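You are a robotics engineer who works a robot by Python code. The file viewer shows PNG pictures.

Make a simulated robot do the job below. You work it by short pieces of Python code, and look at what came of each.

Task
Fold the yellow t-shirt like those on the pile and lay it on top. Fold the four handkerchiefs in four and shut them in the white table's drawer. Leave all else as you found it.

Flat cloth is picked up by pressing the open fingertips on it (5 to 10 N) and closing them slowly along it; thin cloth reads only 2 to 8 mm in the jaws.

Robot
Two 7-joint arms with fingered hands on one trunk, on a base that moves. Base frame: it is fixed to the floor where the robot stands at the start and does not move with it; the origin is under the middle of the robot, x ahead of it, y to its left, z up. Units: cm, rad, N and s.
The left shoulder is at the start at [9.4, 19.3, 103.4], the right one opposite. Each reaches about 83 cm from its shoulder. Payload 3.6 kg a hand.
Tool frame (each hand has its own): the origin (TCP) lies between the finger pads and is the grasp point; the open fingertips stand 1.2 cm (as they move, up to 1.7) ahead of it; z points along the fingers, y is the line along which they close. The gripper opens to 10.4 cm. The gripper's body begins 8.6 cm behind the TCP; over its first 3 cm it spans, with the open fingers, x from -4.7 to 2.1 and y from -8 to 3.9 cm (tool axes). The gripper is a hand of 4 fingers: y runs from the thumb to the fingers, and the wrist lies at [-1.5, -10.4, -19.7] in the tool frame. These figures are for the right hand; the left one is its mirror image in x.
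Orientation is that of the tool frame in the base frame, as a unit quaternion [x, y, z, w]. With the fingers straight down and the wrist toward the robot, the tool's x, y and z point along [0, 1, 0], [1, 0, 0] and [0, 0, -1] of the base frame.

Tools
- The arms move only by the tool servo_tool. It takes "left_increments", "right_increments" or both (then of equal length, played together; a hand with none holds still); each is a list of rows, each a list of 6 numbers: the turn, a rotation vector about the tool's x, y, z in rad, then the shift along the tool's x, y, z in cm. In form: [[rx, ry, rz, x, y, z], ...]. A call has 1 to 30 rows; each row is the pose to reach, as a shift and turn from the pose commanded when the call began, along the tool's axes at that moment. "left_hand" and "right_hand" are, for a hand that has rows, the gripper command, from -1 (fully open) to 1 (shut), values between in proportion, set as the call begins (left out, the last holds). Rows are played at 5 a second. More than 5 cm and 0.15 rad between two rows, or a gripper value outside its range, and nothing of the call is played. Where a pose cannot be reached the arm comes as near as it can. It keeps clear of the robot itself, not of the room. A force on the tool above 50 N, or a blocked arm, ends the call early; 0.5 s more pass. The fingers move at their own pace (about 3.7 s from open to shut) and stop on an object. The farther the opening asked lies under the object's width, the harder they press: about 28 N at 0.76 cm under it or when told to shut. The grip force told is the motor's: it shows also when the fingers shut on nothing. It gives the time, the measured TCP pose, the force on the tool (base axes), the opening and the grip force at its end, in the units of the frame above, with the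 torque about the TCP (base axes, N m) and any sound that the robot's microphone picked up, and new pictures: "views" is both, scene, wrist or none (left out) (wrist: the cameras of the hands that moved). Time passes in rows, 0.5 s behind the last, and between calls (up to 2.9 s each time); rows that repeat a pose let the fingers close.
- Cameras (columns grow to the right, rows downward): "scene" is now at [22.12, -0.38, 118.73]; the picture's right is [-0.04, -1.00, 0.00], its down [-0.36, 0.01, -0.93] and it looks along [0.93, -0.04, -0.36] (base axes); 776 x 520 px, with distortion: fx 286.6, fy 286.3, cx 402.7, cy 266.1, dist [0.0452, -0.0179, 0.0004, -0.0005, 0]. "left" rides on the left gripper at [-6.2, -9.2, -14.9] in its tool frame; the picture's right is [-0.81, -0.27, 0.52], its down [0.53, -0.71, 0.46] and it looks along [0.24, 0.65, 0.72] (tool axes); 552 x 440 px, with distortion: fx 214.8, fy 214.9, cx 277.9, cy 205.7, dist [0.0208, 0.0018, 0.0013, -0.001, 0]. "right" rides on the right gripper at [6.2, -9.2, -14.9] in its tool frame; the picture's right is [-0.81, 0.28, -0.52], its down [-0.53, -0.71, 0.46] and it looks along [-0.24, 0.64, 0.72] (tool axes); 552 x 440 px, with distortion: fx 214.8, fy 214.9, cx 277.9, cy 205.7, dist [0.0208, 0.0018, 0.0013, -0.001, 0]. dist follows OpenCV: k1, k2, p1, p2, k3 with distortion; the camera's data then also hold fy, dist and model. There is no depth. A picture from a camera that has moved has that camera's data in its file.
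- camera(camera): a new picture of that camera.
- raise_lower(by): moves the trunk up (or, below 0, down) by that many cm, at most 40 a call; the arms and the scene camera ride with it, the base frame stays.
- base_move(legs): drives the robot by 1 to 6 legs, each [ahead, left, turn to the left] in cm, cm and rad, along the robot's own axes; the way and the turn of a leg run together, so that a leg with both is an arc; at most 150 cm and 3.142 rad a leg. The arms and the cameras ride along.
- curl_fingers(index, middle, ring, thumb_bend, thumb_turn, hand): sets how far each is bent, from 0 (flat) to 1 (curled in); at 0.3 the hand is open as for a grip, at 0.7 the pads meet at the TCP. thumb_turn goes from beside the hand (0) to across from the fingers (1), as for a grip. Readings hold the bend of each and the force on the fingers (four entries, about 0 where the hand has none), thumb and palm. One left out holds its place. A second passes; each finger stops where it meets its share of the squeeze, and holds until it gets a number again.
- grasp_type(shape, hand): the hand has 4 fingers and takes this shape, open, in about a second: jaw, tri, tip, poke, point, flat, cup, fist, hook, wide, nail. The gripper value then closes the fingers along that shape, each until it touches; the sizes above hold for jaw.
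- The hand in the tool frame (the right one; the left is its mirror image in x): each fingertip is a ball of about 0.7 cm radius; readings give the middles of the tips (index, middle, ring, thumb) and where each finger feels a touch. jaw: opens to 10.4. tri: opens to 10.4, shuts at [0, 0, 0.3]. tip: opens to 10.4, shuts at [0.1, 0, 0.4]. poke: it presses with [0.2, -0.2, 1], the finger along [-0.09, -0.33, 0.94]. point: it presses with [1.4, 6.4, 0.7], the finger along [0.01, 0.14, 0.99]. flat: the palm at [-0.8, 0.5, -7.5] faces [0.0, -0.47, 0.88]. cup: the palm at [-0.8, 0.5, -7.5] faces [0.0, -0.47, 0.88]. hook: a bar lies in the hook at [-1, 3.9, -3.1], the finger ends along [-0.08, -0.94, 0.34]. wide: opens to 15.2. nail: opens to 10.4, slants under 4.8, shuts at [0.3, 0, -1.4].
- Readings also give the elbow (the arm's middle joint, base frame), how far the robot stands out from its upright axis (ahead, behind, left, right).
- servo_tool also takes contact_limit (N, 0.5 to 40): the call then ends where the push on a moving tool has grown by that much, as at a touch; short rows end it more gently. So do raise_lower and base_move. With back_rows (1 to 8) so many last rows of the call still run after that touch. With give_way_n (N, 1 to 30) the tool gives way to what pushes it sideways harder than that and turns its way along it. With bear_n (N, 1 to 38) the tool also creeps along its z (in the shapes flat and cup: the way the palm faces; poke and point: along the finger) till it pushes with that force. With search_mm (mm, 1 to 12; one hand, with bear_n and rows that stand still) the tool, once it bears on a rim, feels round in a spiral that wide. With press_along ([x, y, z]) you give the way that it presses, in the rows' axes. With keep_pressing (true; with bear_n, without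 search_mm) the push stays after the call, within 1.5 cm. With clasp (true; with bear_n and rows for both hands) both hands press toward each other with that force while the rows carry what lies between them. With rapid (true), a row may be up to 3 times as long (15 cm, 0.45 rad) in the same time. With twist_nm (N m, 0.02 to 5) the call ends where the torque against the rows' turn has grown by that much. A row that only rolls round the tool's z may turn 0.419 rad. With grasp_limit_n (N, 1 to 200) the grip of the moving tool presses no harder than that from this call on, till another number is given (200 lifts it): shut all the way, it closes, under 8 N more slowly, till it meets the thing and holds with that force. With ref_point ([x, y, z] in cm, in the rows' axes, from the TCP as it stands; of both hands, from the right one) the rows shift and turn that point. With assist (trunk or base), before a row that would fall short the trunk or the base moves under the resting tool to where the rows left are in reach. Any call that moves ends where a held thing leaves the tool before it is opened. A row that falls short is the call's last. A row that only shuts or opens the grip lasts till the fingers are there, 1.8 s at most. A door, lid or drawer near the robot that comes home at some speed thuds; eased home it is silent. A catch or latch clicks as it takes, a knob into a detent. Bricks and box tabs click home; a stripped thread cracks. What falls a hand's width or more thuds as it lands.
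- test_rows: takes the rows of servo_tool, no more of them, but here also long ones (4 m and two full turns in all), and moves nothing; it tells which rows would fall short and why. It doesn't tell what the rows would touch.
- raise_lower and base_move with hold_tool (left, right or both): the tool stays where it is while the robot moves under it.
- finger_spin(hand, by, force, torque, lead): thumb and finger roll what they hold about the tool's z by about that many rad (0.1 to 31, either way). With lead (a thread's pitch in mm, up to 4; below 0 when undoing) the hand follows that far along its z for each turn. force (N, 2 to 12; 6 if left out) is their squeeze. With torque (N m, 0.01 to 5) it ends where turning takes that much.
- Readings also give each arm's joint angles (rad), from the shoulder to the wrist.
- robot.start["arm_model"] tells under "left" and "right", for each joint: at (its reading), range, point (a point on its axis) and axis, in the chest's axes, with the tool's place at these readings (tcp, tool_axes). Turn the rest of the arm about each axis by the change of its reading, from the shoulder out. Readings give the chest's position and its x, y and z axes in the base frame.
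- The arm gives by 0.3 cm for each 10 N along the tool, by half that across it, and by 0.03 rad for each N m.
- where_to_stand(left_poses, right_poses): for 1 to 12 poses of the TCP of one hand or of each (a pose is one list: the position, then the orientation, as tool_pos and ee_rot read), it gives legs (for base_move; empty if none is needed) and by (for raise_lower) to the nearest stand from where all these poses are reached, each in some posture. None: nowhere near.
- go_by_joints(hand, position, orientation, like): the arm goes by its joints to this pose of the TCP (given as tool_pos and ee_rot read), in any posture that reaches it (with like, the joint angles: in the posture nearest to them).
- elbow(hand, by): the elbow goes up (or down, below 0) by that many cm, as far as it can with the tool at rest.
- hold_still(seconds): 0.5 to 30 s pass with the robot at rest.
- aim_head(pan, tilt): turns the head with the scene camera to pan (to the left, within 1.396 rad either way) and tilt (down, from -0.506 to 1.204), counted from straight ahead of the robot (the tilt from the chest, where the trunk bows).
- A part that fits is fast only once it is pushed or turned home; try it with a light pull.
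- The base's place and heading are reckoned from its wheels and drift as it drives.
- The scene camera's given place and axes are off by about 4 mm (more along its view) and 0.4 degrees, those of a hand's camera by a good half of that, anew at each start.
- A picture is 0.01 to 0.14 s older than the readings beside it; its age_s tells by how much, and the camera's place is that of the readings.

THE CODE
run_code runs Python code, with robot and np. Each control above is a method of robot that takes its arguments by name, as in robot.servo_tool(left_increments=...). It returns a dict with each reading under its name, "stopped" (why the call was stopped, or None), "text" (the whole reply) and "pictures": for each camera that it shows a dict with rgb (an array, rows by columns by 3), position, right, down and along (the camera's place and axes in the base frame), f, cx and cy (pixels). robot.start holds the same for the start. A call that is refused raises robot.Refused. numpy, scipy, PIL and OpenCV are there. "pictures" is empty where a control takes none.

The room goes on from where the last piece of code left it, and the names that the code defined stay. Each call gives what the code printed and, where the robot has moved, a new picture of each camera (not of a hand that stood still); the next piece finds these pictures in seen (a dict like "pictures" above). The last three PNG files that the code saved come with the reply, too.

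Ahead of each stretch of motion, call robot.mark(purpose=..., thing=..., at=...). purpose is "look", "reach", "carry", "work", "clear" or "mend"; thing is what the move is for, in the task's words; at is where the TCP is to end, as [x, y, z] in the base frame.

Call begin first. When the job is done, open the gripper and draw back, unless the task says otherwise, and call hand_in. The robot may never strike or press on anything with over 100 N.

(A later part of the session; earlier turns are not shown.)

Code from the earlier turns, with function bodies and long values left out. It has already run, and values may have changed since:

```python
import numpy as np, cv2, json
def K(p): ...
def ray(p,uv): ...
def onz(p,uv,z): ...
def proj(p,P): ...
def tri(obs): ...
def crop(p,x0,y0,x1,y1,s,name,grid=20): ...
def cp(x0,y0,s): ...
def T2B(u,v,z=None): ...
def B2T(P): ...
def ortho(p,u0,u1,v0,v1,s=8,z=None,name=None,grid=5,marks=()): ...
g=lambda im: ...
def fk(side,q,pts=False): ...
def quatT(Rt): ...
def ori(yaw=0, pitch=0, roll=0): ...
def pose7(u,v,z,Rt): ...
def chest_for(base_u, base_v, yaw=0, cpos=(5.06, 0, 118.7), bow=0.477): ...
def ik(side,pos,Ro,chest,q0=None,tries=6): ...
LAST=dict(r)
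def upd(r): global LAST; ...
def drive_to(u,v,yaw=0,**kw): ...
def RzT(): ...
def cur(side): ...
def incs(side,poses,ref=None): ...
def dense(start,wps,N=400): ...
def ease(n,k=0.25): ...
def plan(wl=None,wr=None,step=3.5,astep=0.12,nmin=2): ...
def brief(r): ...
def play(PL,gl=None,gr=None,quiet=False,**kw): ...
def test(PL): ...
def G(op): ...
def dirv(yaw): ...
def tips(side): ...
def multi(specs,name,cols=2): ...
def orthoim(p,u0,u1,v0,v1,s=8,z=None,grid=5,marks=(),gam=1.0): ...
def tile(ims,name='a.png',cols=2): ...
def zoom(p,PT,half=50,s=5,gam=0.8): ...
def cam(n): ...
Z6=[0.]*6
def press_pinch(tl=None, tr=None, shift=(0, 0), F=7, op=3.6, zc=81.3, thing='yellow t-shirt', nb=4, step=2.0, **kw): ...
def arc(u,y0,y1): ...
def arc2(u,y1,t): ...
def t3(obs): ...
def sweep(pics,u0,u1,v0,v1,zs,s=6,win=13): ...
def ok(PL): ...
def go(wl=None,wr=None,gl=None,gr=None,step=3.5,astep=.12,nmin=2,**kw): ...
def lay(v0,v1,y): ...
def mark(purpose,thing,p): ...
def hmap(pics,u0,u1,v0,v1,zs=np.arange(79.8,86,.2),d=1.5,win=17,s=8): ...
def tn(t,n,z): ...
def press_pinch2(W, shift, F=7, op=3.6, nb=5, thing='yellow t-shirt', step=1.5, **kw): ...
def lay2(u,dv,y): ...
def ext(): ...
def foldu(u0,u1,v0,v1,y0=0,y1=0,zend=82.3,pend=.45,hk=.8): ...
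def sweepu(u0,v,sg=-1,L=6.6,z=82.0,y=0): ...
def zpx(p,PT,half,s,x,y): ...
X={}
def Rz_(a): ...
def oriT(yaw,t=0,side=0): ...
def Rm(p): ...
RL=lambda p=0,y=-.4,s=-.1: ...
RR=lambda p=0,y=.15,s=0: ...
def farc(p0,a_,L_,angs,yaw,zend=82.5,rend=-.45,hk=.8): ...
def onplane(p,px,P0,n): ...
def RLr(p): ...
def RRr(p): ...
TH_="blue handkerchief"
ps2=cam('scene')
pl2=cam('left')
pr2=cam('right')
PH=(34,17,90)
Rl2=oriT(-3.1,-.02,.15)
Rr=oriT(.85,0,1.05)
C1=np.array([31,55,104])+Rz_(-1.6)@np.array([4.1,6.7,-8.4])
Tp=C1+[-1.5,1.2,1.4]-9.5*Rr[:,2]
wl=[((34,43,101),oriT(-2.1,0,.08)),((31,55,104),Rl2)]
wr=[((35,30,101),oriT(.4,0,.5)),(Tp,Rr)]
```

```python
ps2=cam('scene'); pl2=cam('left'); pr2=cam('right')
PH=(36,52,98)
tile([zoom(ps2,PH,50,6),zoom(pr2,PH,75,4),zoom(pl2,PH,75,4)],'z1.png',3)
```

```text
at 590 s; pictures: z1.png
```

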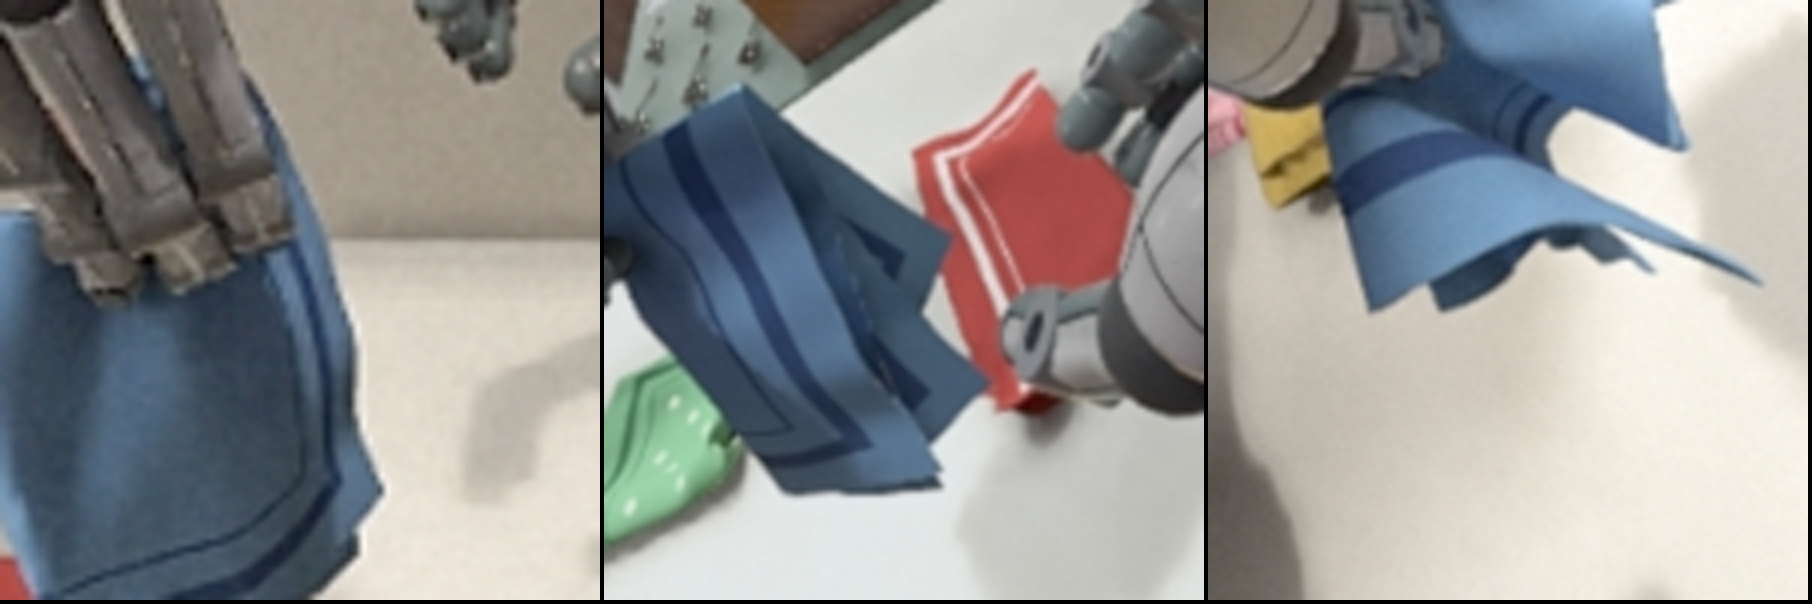

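```python
ps2,pl2,pr2=cam('scene'),cam('left'),cam('right')
PH=(36,52,98)
tile([ps2['rgb'],pl2['rgb'],pr2['rgb']],'a.png',3)
tile([zoom(ps2,PH,50,6),zoom(pr2,PH,75,4),zoom(pl2,PH,75,4)],'b.png',3)
brief(LAST)
for s in('left','right'):print(tips(s).round(1))
```

```text
t 590.3 stopped: None 
  l [ 31.    55.01 104.04] yaw -3.09 z [ 0.03 -0.15 -0.99] F [0.1, -0.6, -0.9] open 0.0 grip 28.2 ff [0.1, 0.0, 0.0, 0.0, 0.1, 0.0] elb [ 19.  75. 121.]
  r [ 42.26  46.41 101.73] yaw 0.85 z [-0.65  0.58 -0.49] F [-0.5, -0.2, -0.4] open 3.27 grip 0.1 ff [0.0, 0.1, 0.1, 0.0, 0.0, 0.1] elb [ 20.  26. 112.]
  > left joints allow a turn about the tool's z of: [0.873, -5.411]
  > right joints allow a turn about the tool's z of: [1.222, 0.0]
  > stops so far: 2, the hardest at 61 N
[[ 30.6  55.6 103.5]
 [ 31.   53.7 104. ]
 [ 31.1  52.2 104.3]
 [ 31.6  55.  103.7]]
[[ 43.4  48.6 102. ]
 [ 44.   48.1 100.7]
 [ 44.8  47.5  99.4]
 [ 40.4  44.7 101.6]]
at 590 s; pictures: b.png
```

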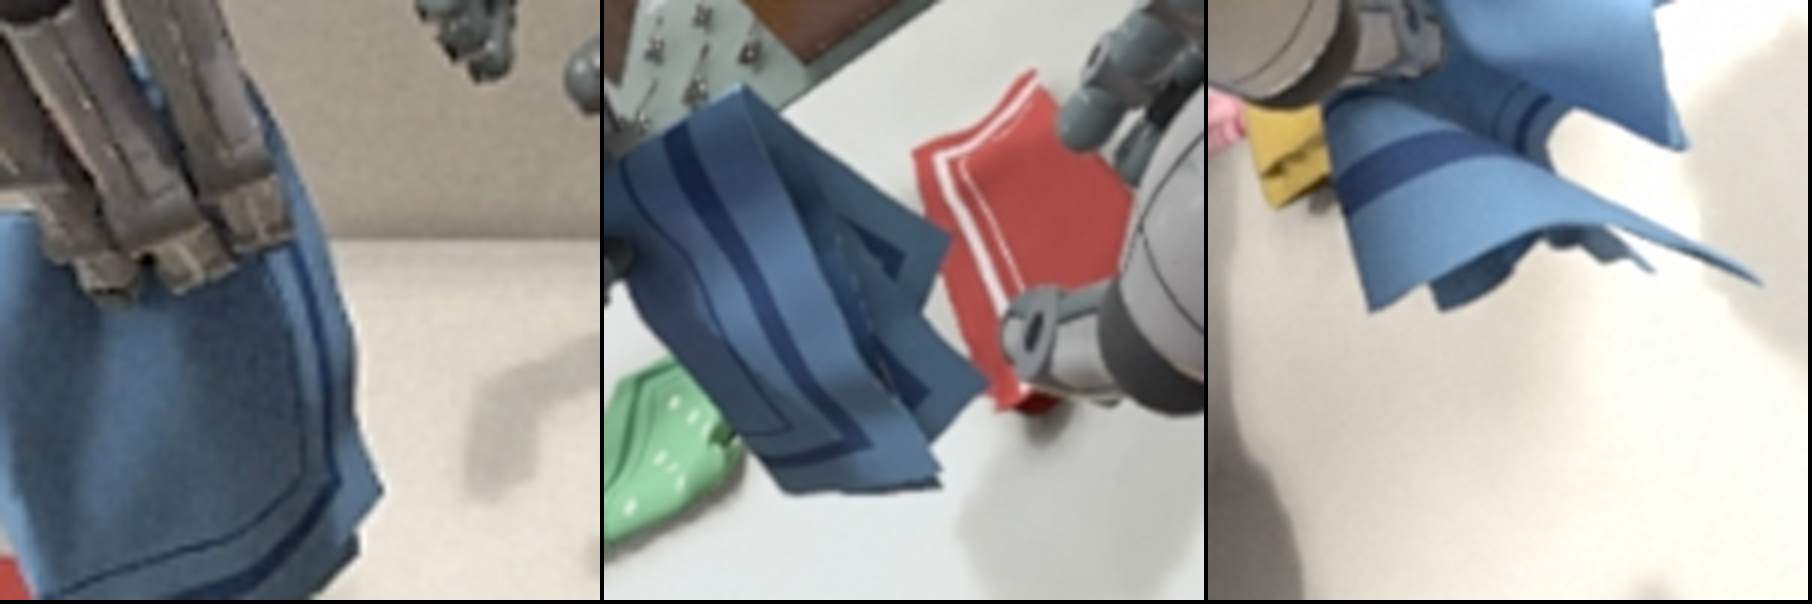

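```python
tile([ps2['rgb'],cv2.resize(pl2['rgb'],None,fx=1.2,fy=1.2)],'a.png',2)
tile([cv2.resize(pr2['rgb'],None,fx=2,fy=2)],'c.png',1)
Rs={'A':(346,238),'B':(385,383),'C':(336,472),'D':(337,488),'top':(140,88)}
Ss={'s1':(384,491),'s2':(359,540)}
Ls={'l1':(556,285),'l2':(447,270),'l3':(481,148),'l4':(163,312)}
for a,x in Rs.items():
    for b,y in Ss.items():
        X,e=t3([zpx(pr2,PH,75,4,*x),zpx(ps2,PH,50,6,*y)]);print(a,b,X.round(1),np.round(e,1))
    for b,y in Ls.items():
        X,e=t3([zpx(pr2,PH,75,4,*x),zpx(pl2,PH,75,4,*y)]);print(a,b,X.round(1),np.round(e,1))
```

```text
A s1 [35.6 52.3 95.1] [3.4 3.4]
A s2 [35.1 53.2 94. ] [3.8 3.8]
A l1 [37.  56.8 95.1] [0.2 0.2]
A l2 [36.8 55.2 96.5] [0.5 0.5]
A l3 [35.4 57.  95.3] [1.4 1.4]
A l4 [ 37.1  50.4 100.6] [1.6 1.6]
B s1 [35.3 51.1 92.7] [1.2 1.2]
B s2 [34.8 52.1 91.4] [1.4 1.4]
B l1 [35.7 55.  89.9] [1. 1.]
B l2 [35.5 53.2 91.9] [0.1 0.1]
B l3 [33.6 55.2 89.8] [0.9 0.9]
B l4 [36.1 48.1 97.8] [1.3 1.3]
C s1 [33.6 50.2 93.4] [0.1 0.1]
C s2 [33.  51.  92.1] [0.2 0.2]
C l1 [34.2 54.1 89.1] [2.5 2.5]
C l2 [34.  52.3 90.9] [1.5 1.5]
C l3 [31.7 54.4 88.2] [0.5 0.5]
C l4 [35.  47.3 97. ] [0.4 0.4]
D s1 [33.5 50.  93.3] [0.2 0.2]
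D s2 [32.9 50.9 92. ] [0. 0.]
D l1 [34.  53.9 88.6] [2.7 2.7]
D l2 [33.9 52.1 90.5] [1.6 1.6]
D l3 [31.5 54.2 87.7] [0.6 0.6]
D l4 [34.9 47.  96.8] [0.3 0.3]
top s1 [ 32.7  52.4 101.3] [5.6 5.6]
top s2 [ 32.1  53.2 100.7] [6. 6.]
top l1 [ 36.5  58.8 103.1] [1.6 1.6]
top l2 [ 36.3  57.7 103.6] [1.1 1.1]
top l3 [ 35.3  59.  103. ] [0.6 0.6]
top l4 [ 36.6  53.8 105.4] [0. 0.]
at 590 s; pictures: a.png, c.png
```

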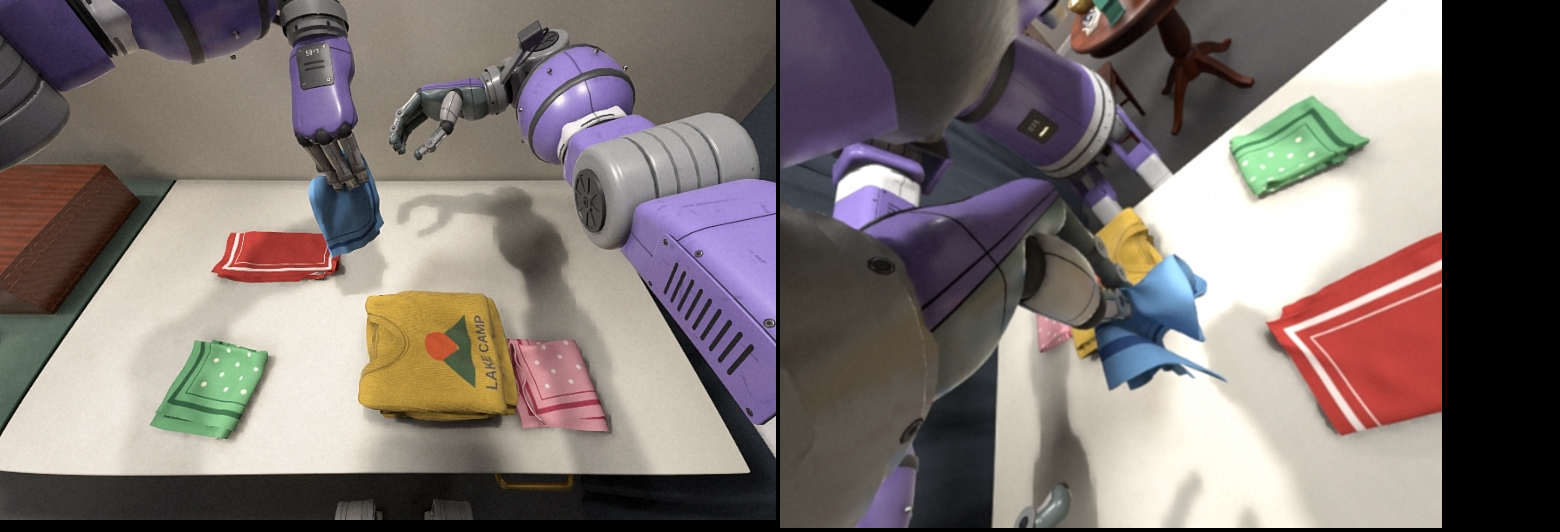

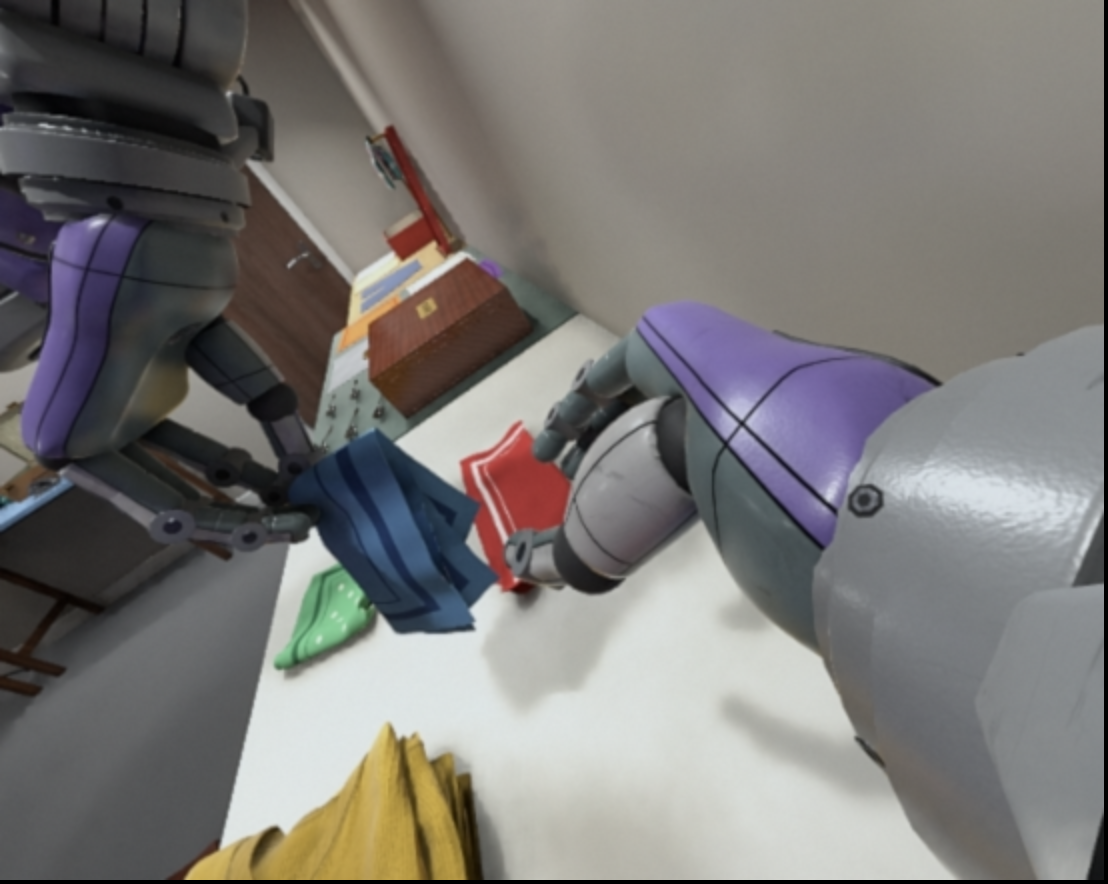

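```python
def poly(pts,n=40):
    pts=np.array(pts,float);d=np.r_[0,np.cumsum(np.linalg.norm(np.diff(pts,axis=0),axis=1))];t=np.linspace(0,d[-1],n)
    return np.c_[np.interp(t,d,pts[:,0]),np.interp(t,d,pts[:,1])]
def match(pa,ha,sa,A_,pb,hb,sb,B_,PT):
    for x in A_:
        best=min(((t3([zpx(pa,PT,ha,sa,*x),zpx(pb,PT,hb,sb,*y)]),y) for y in poly(B_,80)),key=lambda q:q[0][1][0])
        print(np.round(x),best[0][0].round(1),np.round(best[0][1][0],2),best[1].round())
print('edge1');match(pr2,75,4,poly([(346,238),(140,88)],6),pl2,75,4,[(556,285),(420,235),(350,225),(260,265),(163,312)],PH)
print('edge2');match(pr2,75,4,poly([(346,238),(315,312)],4),pl2,75,4,[(556,285),(400,195),(350,170),(240,110)],PH)
tile([zoom(pr2,(36,55,95),45,10,.6),zoom(pl2,(36,55,95),45,10,.8)],'b.png',2)
for n,p in(('r',pr2),('l',pl2)):print(n,B2T(p['position']).round(1))
```

```text
edge1
[346. 238.] [36.9 56.5 95.3] 0.02 [531. 276.]
[305. 208.] [36.6 56.4 97.4] 0.01 [486. 259.]
[264. 178.] [36.3 56.5 99.3] 0.0 [446. 244.]
[222. 148.] [ 36.1  56.4 101.1] 0.02 [400. 232.]
[181. 118.] [ 36.1  55.8 103.1] 0.0 [323. 237.]
[140.  88.] [ 36.6  53.8 105.4] 0.02 [163. 312.]
edge2
[346. 238.] [36.8 56.6 95.3] 0.01 [532. 271.]
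[336. 263.] [36.2 56.  95.2] 0.01 [497. 251.]
[325. 287.] [35.5 55.4 95. ] 0.01 [465. 232.]
[315. 312.] [34.9 54.8 94.9] 0.0 [437. 216.]
r [ 43.6  33.  114.5]
l [ 39.6  63.8 117.9]
at 590 s; pictures: b.png
```

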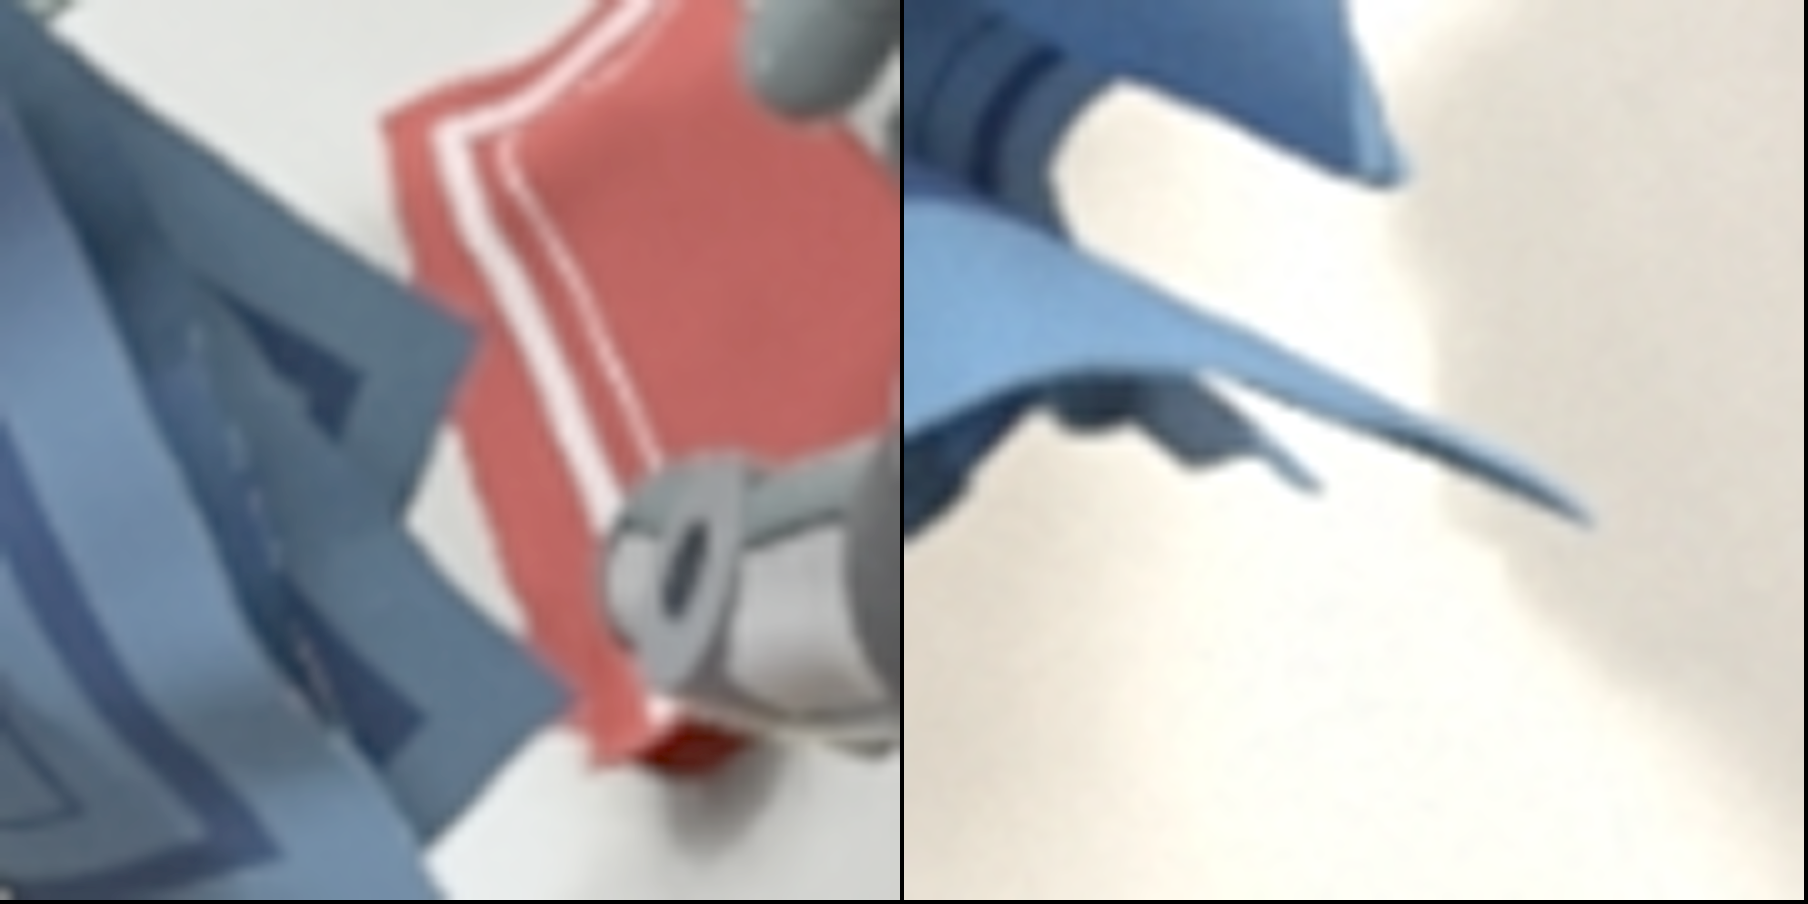

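```python
pL=np.array([36,56,107.]);RL=oriT(.5,0,.1)
Rr=oriT(-.12,0,1.1)
wl=[((33,55.5,105),oriT(-1.9,0,.13)),((35,56,106.3),oriT(-.7,0,.12)),(pL,RL)]
pR=np.array([31,45.3,103.8])
wr=[((37,44.5,103),oriT(.4,0,1.08)),(pR,Rr)]
mark("reach",TH_,pR)
r=go(wl,wr,gr=G(3.0),step=2,astep=.145)
print(ext())
ps2,pl2,pr2=cam('scene'),cam('left'),cam('right')
PH=(32,53,99)
tile([zoom(ps2,PH,50,6),zoom(pr2,PH,75,4),zoom(pl2,PH,75,4)],'b.png',3)
```

```text
TEST FAIL 31 rows: left hand would fall short: row 25, 26, 27, 28, 29, 30 (row 25: joint 6, 7 at its end (1 is at the shoulder); short by 0.2 cm and 2.705 rad; another posture of the arm reaches the last pose; with assist the robot looks for a place from which the rows are in reach)
Traceback (most recent call last):
  File "code194", line 8, in <module>
    r=go(wl,wr,gr=G(3.0),step=2,astep=.145)
  File "code41", line 10, in go
    if not ok(PL): raise RuntimeError('not in reach')
                   ^^^^^^^^^^^^^^^^^^^^^^^^^^^^^^^^^^
RuntimeError: not in reach
at 590 s; pictures: scene
```

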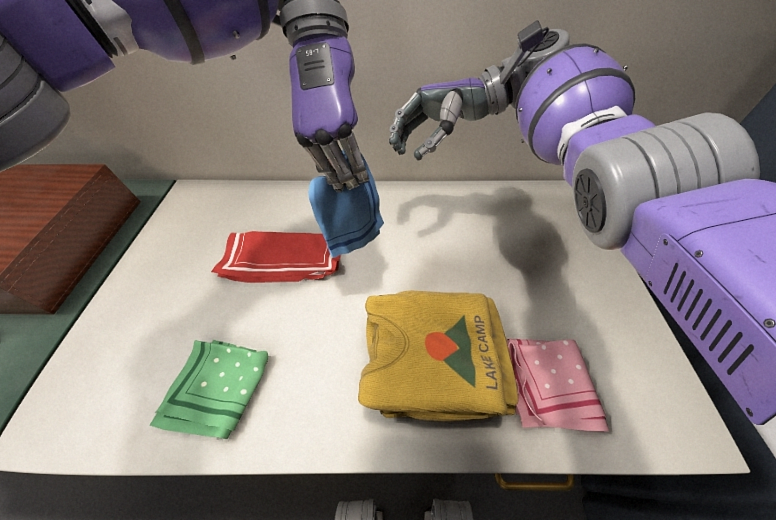

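```python
for z,t,sd,yw in [(104,.2,.1,.5),(104,.3,0,.5),(104,.3,-.15,.5),(104,.2,0,.2),(102,.2,0,.5),(104,.4,0,.5),(104,.3,-.2,.2)]:
    wl=[((33,55.5,104),oriT(-1.9,t*.4,.12)),((35,56,z),oriT(-.7,t*.8,sd)),((36,56,z),oriT(yw,t,sd))]
    print(z,t,sd,yw,ok(plan(wl,None,step=2,astep=.145)))
print(LAST['left_joint angles'] if 'left_joint angles' in LAST else [k for k in LAST])
```

```text
TEST FAIL 31 rows: left hand would fall short: row 25, 26, 27, 28, 29, 30 (row 25: joint 6, 7 at its end (1 is at the shoulder); short by 0.2 cm and 2.635 rad; another posture of the arm reaches the last pose; with assist the robot looks for a place from which the rows are in reach)
104 0.2 0.1 0.5 False
TEST FAIL 31 rows: left hand would fall short: row 25, 26, 27, 28, 29, 30 (row 25: joint 6, 7 at its end (1 is at the shoulder); short by 0.2 cm and 2.548 rad; another posture of the arm reaches the last pose; with assist the robot looks for a place from which the rows are in reach)
104 0.3 0 0.5 False
TEST FAIL 31 rows: left hand would fall short: row 25, 26, 27, 28, 29, 30 (row 25: joint 6, 7 at its end (1 is at the shoulder); short by 0.3 cm and 2.356 rad; another posture of the arm reaches the last pose; with assist the robot looks for a place from which the rows are in reach)
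104 0.3 -0.15 0.5 False
TEST FAIL 29 rows: left hand would fall short: row 27, 28, 29 (row 27: joint 6, 7 at its end (1 is at the shoulder); short by 0.2 cm and 2.601 rad; another posture of the arm reaches the last pose; with assist the robot looks for a place from which the rows are in reach)
104 0.2 0 0.2 False
TEST FAIL 31 rows: left hand would fall short: row 25, 26, 27, 28, 29, 30 (row 25: joint 6, 7 at its end (1 is at the shoulder); short by 0.2 cm and 2.496 rad; another posture of the arm reaches the last pose; with assist the robot looks for a place from which the rows are in reach)
102 0.2 0 0.5 False
TEST FAIL 31 rows: left hand would fall short: row 25, 26, 27, 28, 29, 30 (row 25: joint 6, 7 at its end (1 is at the shoulder); short by 0.3 cm and 2.548 rad; another posture of the arm reaches the last pose; with assist the robot looks for a place from which the rows are in reach)
104 0.4 0 0.5 False
TEST FAIL 29 rows: left hand would fall short: row 27, 28, 29 (row 27: joint 6, 7 at its end (1 is at the shoulder); short by 0.1 cm and 2.356 rad; another posture of the arm reaches the last pose; with assist the robot looks for a place from which the rows are in reach)
104 0.3 -0.2 0.2 False
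[2.121, 0.4, -1.52, 1.196, 2.206, -1.96, -2.197]
at 590 s; pictures: scene
```

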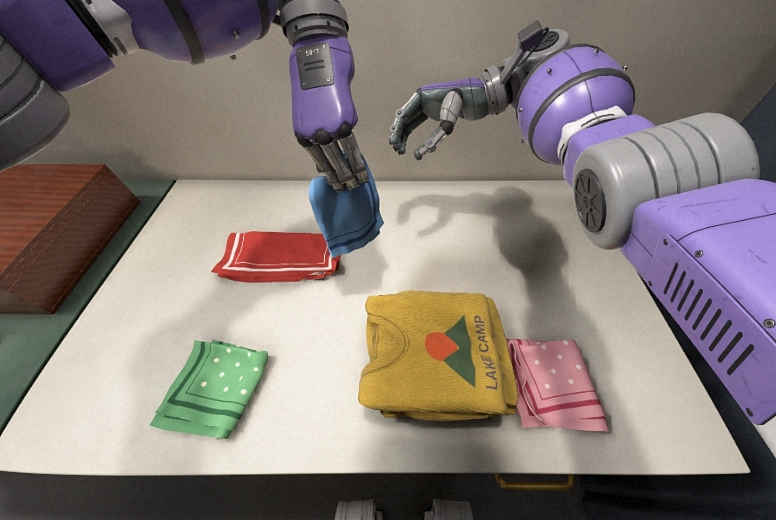

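```python
def unwrap(rows):
    out=[];prev=np.zeros(3)
    for r_ in rows:
        v=np.array(r_[:3]);a=np.linalg.norm(v)
        if a>1e-6:
            alt=v*(a-2*np.pi)/a
            if np.linalg.norm(alt-prev)<np.linalg.norm(v-prev):v=alt
        prev=v;out.append([float(x) for x in v]+list(r_[3:]))
    return out
def ok(PL):
    n=len(next(iter(PL.values())));idx=np.unique(np.linspace(0,n-1,min(n,30)).round().astype(int))
    t=robot.test_rows(**{s+'_increments':unwrap(incs(s,[PL[s][i] for i in idx])) for s in PL})['text']
    good=t.startswith('every row is in reach')
    if not good: print('TEST FAIL',n,'rows:',t.split('\n')[0])
    return good
pL=np.array([36,56,106.]);RL=oriT(.5,0.03,.1)
wl=[((33,55.5,104.7),oriT(-1.9,0,.13)),((35,56,105.5),oriT(-.7,0,.12)),(pL,RL)]
pR=np.array([31,45.3,102.8])
wr=[((37,44.5,102.3),oriT(.4,0,1.08)),(pR,Rr)]
PL=plan(wl,wr,step=2,astep=.145);print(len(PL['left']))
if ok(PL) and len(PL['left'])>30:
    mark("reach",TH_,pR)
    r=play(PL,None,G(3.0))
    print(ext())
    ps2,pl2,pr2=cam('scene'),cam('left'),cam('right')
    PH=(32,53,98)
    tile([zoom(ps2,PH,50,6),zoom(pr2,PH,75,4),zoom(pl2,PH,75,4)],'b.png',3)
```

```text
31
t 597.5 stopped: None 
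  l [ 36.    55.98 106.01] yaw 0.49 z [-0.02  0.1  -0.99] F [0.2, -0.5, -0.7] open 0.0 grip 27.9 ff [0.1, 0.1, 0.0, 0.0, 0.0, 0.0] elb [ 15.  76. 132.]
  r [ 31.    45.27 102.71] yaw -0.12 z [ 0.11  0.88 -0.46] F [-0.2, -0.3, -0.8] open 3.09 grip 0.1 ff [0.1, 0.0, 0.0, 0.1, 0.0, 0.0] elb [-0. 20. 90.]
  > left joints allow a turn about the tool's z of: [3.142, -1.745]
  > right joints allow a turn about the tool's z of: [1.745, -3.84]
  > stops so far: 2, the hardest at 61 N
13.5
at 598 s; pictures: scene, right, left, b.png
```

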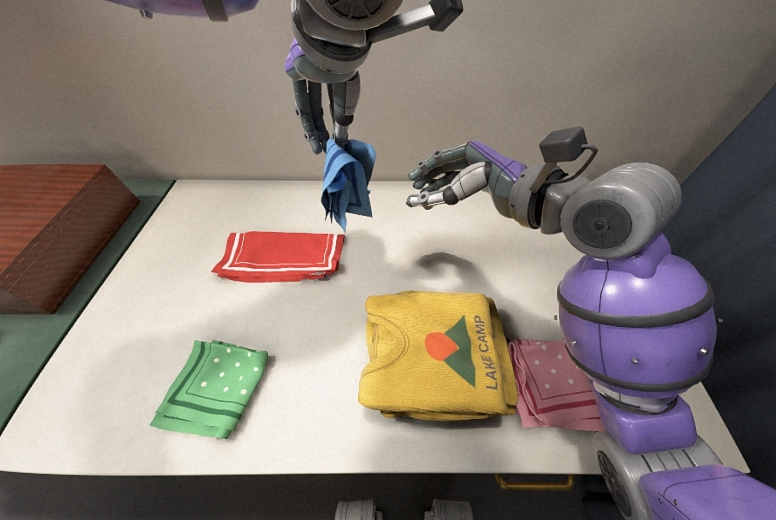

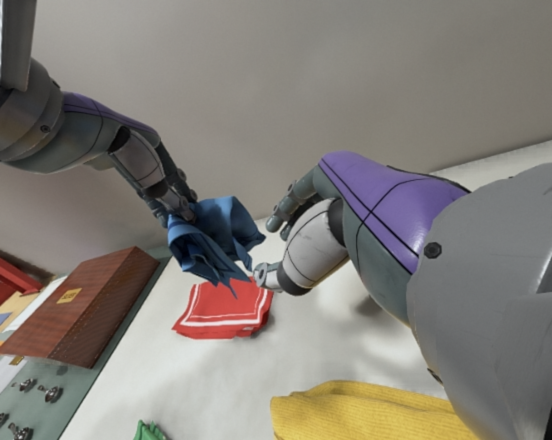

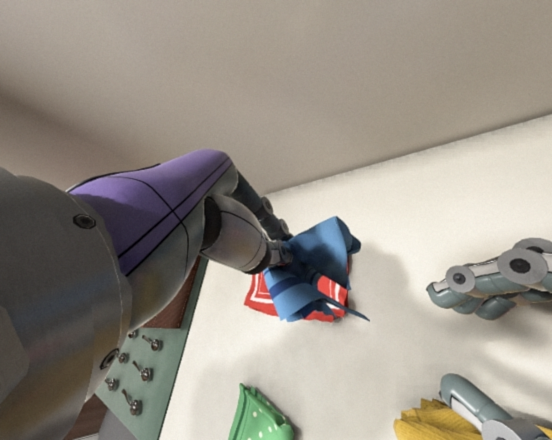

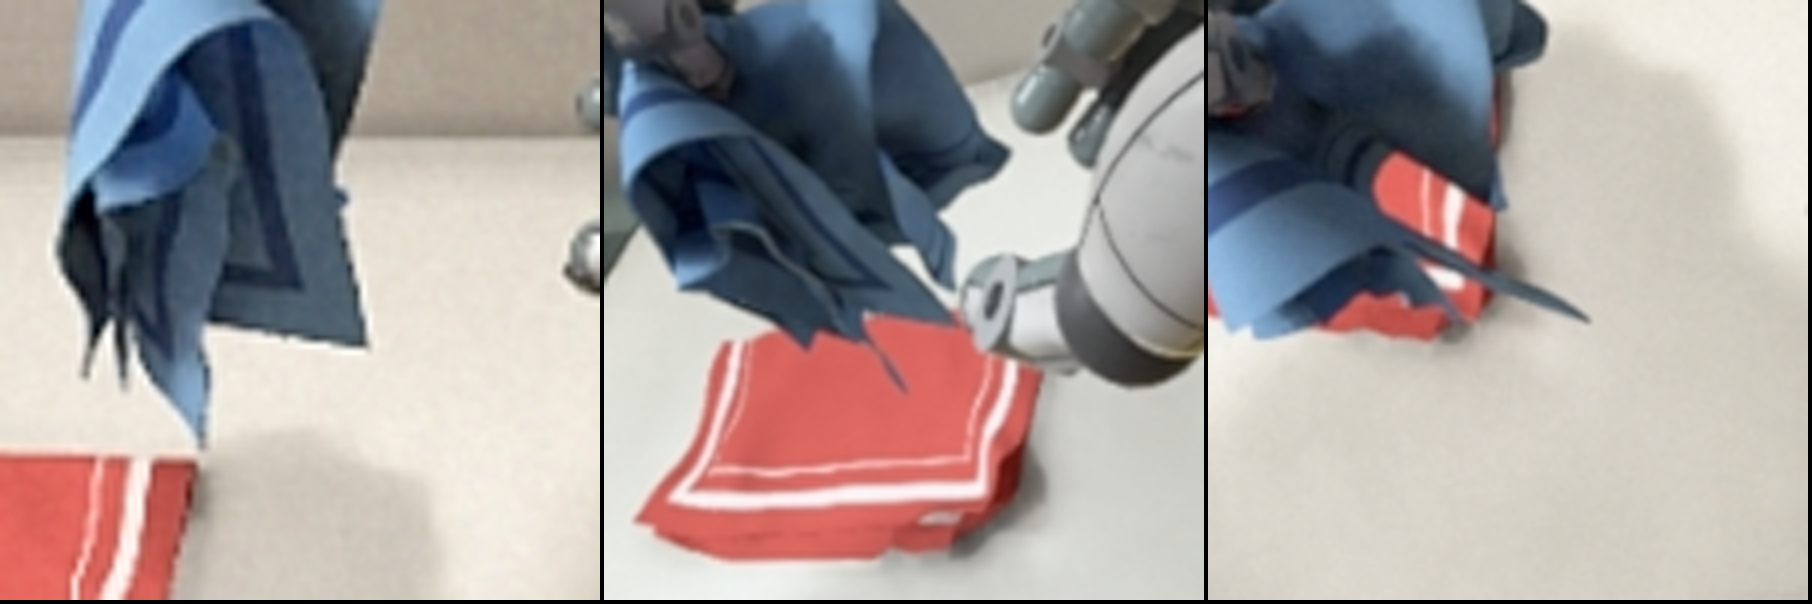

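```python
X,e=t3([zpx(ps2,PH,50,6,368,348),zpx(pr2,PH,75,4,358,326),zpx(pl2,PH,75,4,382,322)]);print(X,e);A_=X
print('edge1');match(ps2,50,6,poly([(368,348),(345,230),(325,120)],5),pr2,75,4,[(358,326),(285,262),(140,130)],PH)
print('edge2');match(ps2,50,6,poly([(368,348),(210,322)],4),pl2,75,4,[(382,322),(200,230)],PH)
X,e=t3([zpx(ps2,PH,50,6,203,448),zpx(pr2,PH,75,4,303,393)]);print('B',X,e)
X,e=t3([zpx(ps2,PH,50,6,300,290),zpx(pr2,PH,75,4,285,290)]);print('band corner',X,e)
print('Bedge');match(ps2,50,6,poly([(203,448),(212,320),(232,160)],5),pr2,75,4,[(303,393),(240,320),(170,235),(125,225)],PH)
```

```text
[31.76 51.62 96.87] [0.14, 0.14, 0.1]
edge1
[368. 348.] [31.5 51.5 97.1] 0.09 [358. 326.]
[357. 291.] [31.6 51.6 98.9] 0.0 [322. 294.]
[346. 234.] [ 31.6  51.7 100.7] 0.01 [280. 257.]
[335. 177.] [ 31.7  51.8 102.4] 0.01 [239. 220.]
[325. 120.] [ 31.8  51.9 103.9] 0.01 [198. 182.]
edge2
[368. 348.] [31.8 51.6 96.7] 0.07 [382. 322.]
[315. 339.] [32.3 53.  96.5] 0.01 [327. 294.]
[263. 331.] [32.8 54.5 96.3] 0.0 [271. 266.]
[210. 322.] [33.3 56.  96.1] 0.0 [221. 240.]
B [31.72 56.52 93.05] [0.14, 0.14]
band corner [31.92 53.12 98.72] [0.09, 0.09]
Bedge
[203. 448.] [31.7 56.5 93.1] 0.14 [303. 393.]
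[208. 376.] [31.7 55.9 95.7] 0.01 [272. 357.]
[214. 304.] [31.7 55.3 98.3] 0.02 [236. 315.]
[223. 232.] [ 31.7  54.7 100.6] 0.02 [200. 271.]
[232. 160.] [ 31.3  54.1 103.2] 0.0 [147. 230.]
at 598 s; pictures: none, as the robot has not moved
```

```python
Rr=oriT(-.25,0,1.1);Q=np.array([32.3,53.35,98.5])
T_=Q-.35*Rr[:,2]-.3*Rr[:,0]
mark("reach",TH_,T_)
r=upd(robot.elbow(hand='right',by=10));print(B2T(r['right_elbow']).round(0),ext())
r=go(None,[(T_-4.5*Rr[:,2]+[0,0,-.4],Rr),(T_,Rr)],step=1.5)
r=upd(robot.servo_tool(right_increments=[Z6]*2,right_hand=1));brief(r)
ps2,pl2,pr2=cam('scene'),cam('left'),cam('right')
tile([zoom(ps2,PH,50,6),zoom(pr2,PH,75,4),zoom(pl2,PH,75,4)],'b.png',3)
```

```text
[  3.   6. 100.] -1.5
t 601.8 stopped: None 
  l [ 35.99  56.   105.98] yaw 0.49 z [-0.02  0.1  -0.99] F [0.0, -0.6, -0.7] open 0.0 grip 27.9 ff [0.0, 0.0, 0.0, 0.1, 0.0, 0.1] elb [ 16.  76. 132.]
  r [32.23 52.94 98.41] yaw -0.25 z [ 0.22  0.86 -0.45] F [-0.4, -0.3, -0.8] open 3.09 grip 0.0 ff [0.0, 0.1, 0.0, 0.0, 0.1, 0.1] elb [ 4. 15. 94.]
  > right joints allow a turn about the tool's z of: [1.745, -5.934]
  > stops so far: 2, the hardest at 61 N
t 603.8 stopped: None 
  l [ 36.    56.01 105.98] yaw 0.49 z [-0.02  0.1  -0.99] F [0.0, -0.6, -0.9] open 0.0 grip 27.5 ff [0.1, 0.0, 0.0, 0.1, 0.0, 0.1] elb [ 16.  76. 132.]
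  r [32.23 52.93 98.42] yaw -0.25 z [ 0.22  0.86 -0.45] F [-0.5, -0.5, -0.7] open 0.0 grip 28.3 ff [0.1, 0.0, 0.0, 0.0, 0.0, 0.0] elb [ 4. 15. 94.]
  > right joints allow a turn about the tool's z of: [1.745, -5.934]
  > stops so far: 2, the hardest at 61 N
at 604 s; pictures: scene, right, b.png
```

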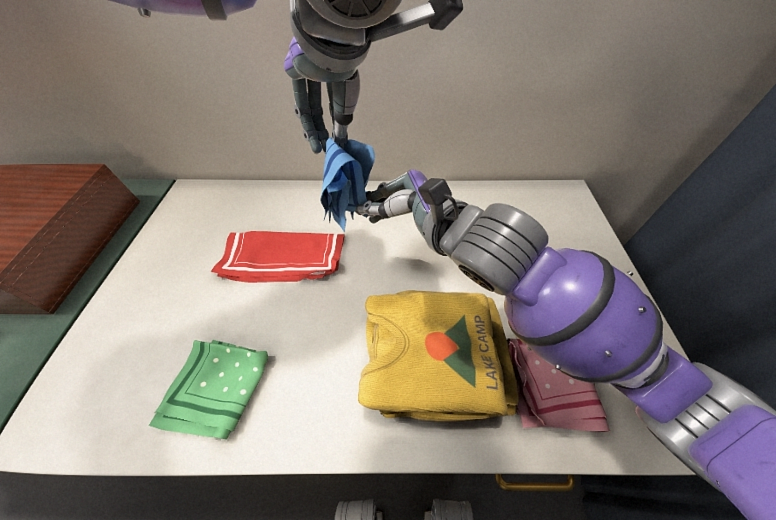

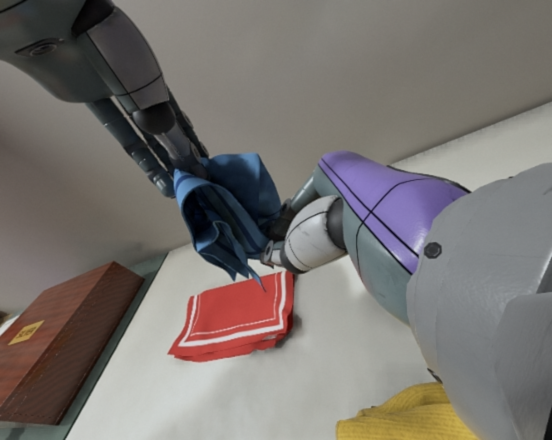

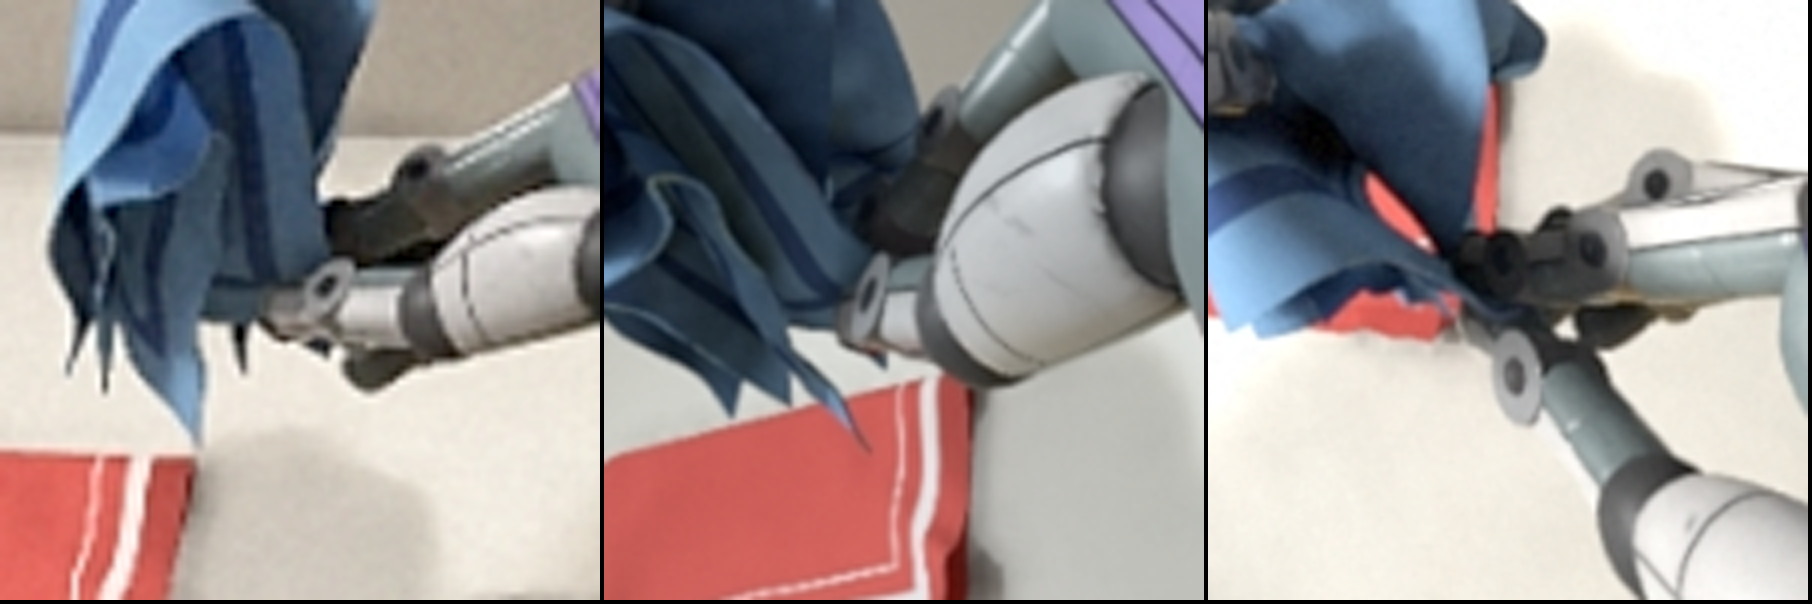

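```python
pl_,Rl_=cur('left');pr_,Rr_=cur('right')
Rr=oriT(.15,0,1.1);Rl=oriT(-.15,0,-1.05)
pR=np.array([38,47,114.5]);pL=np.array([38,63,101.])
wl=[(pl_+[0,1,2.5],Rl_),((37,61,107),oriT(.2,0,-.4)),(pL,Rl)]
wr=[(pr_+[0,-1.5,1],Rr_),((34.5,47.5,107),oriT(-.05,0,1.1)),(pR,Rr)]
PL=plan(wl,wr,step=2.2,astep=.12)
if ok(PL):
    mark("work",TH_,pR)
    r=upd(robot.servo_tool(left_increments=[Z6],left_hand=G(3.3)))
    r=play(PL)
    print(ext())
```

```text
t 610.2 stopped: None 
  l [ 37.99  62.94 100.93] yaw -0.15 z [-0.12 -0.86 -0.49] F [0.2, -0.5, -1.2] open 3.27 grip 0.0 ff [0.0, 0.1, 0.1, 0.0, 0.0, 0.0] elb [  4.  93. 114.]
  r [ 38.04  46.98 114.48] yaw 0.15 z [-0.13  0.88 -0.45] F [-0.3, -0.4, -1.0] open 0.0 grip 28.1 ff [0.0, 0.1, 0.0, 0.0, 0.1, 0.0] elb [ 13.  10. 107.]
  > left joints allow a turn about the tool's z of: [1.571, -2.443]
  > right joints allow a turn about the tool's z of: [2.269, -2.269]
  > stops so far: 2, the hardest at 61 N
2.5
at 610 s; pictures: scene, right, left
```

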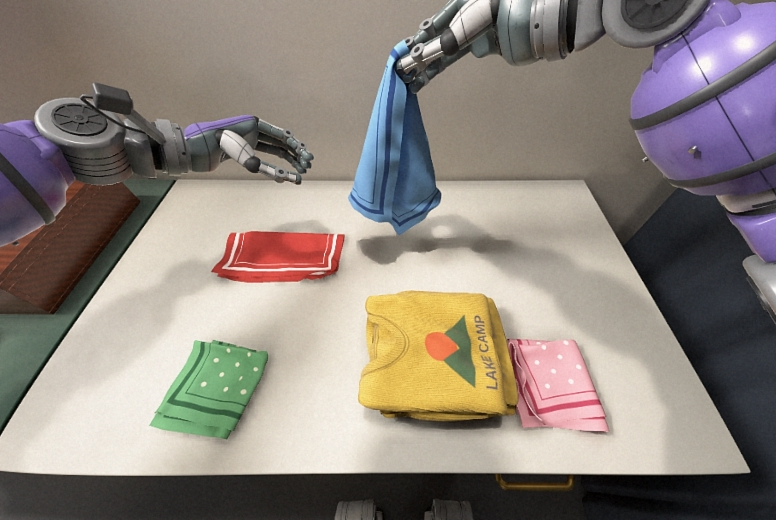

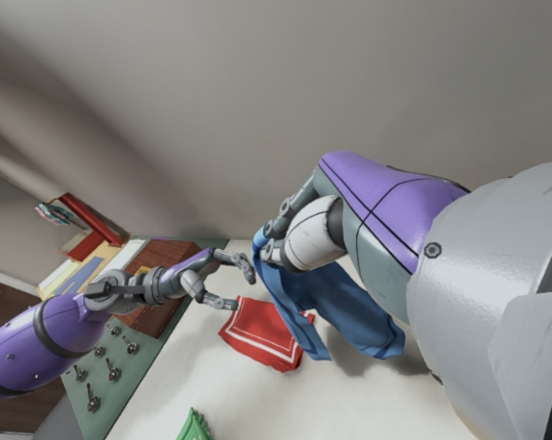

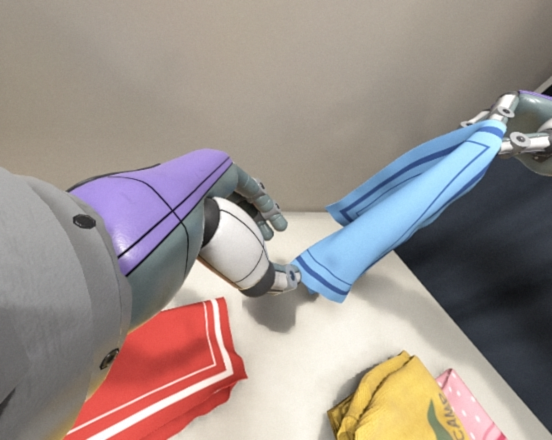

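```python
ps2,pl2,pr2=cam('scene'),cam('left'),cam('right')
PH=(38,48,98)
tile([zoom(ps2,PH,110,4),zoom(pl2,PH,110,4)],'b.png',2)
tile([zoom(pr2,(38,46,100),110,4,.6)],'c.png',1)
```

```text
at 613 s; pictures: b.png, c.png
```

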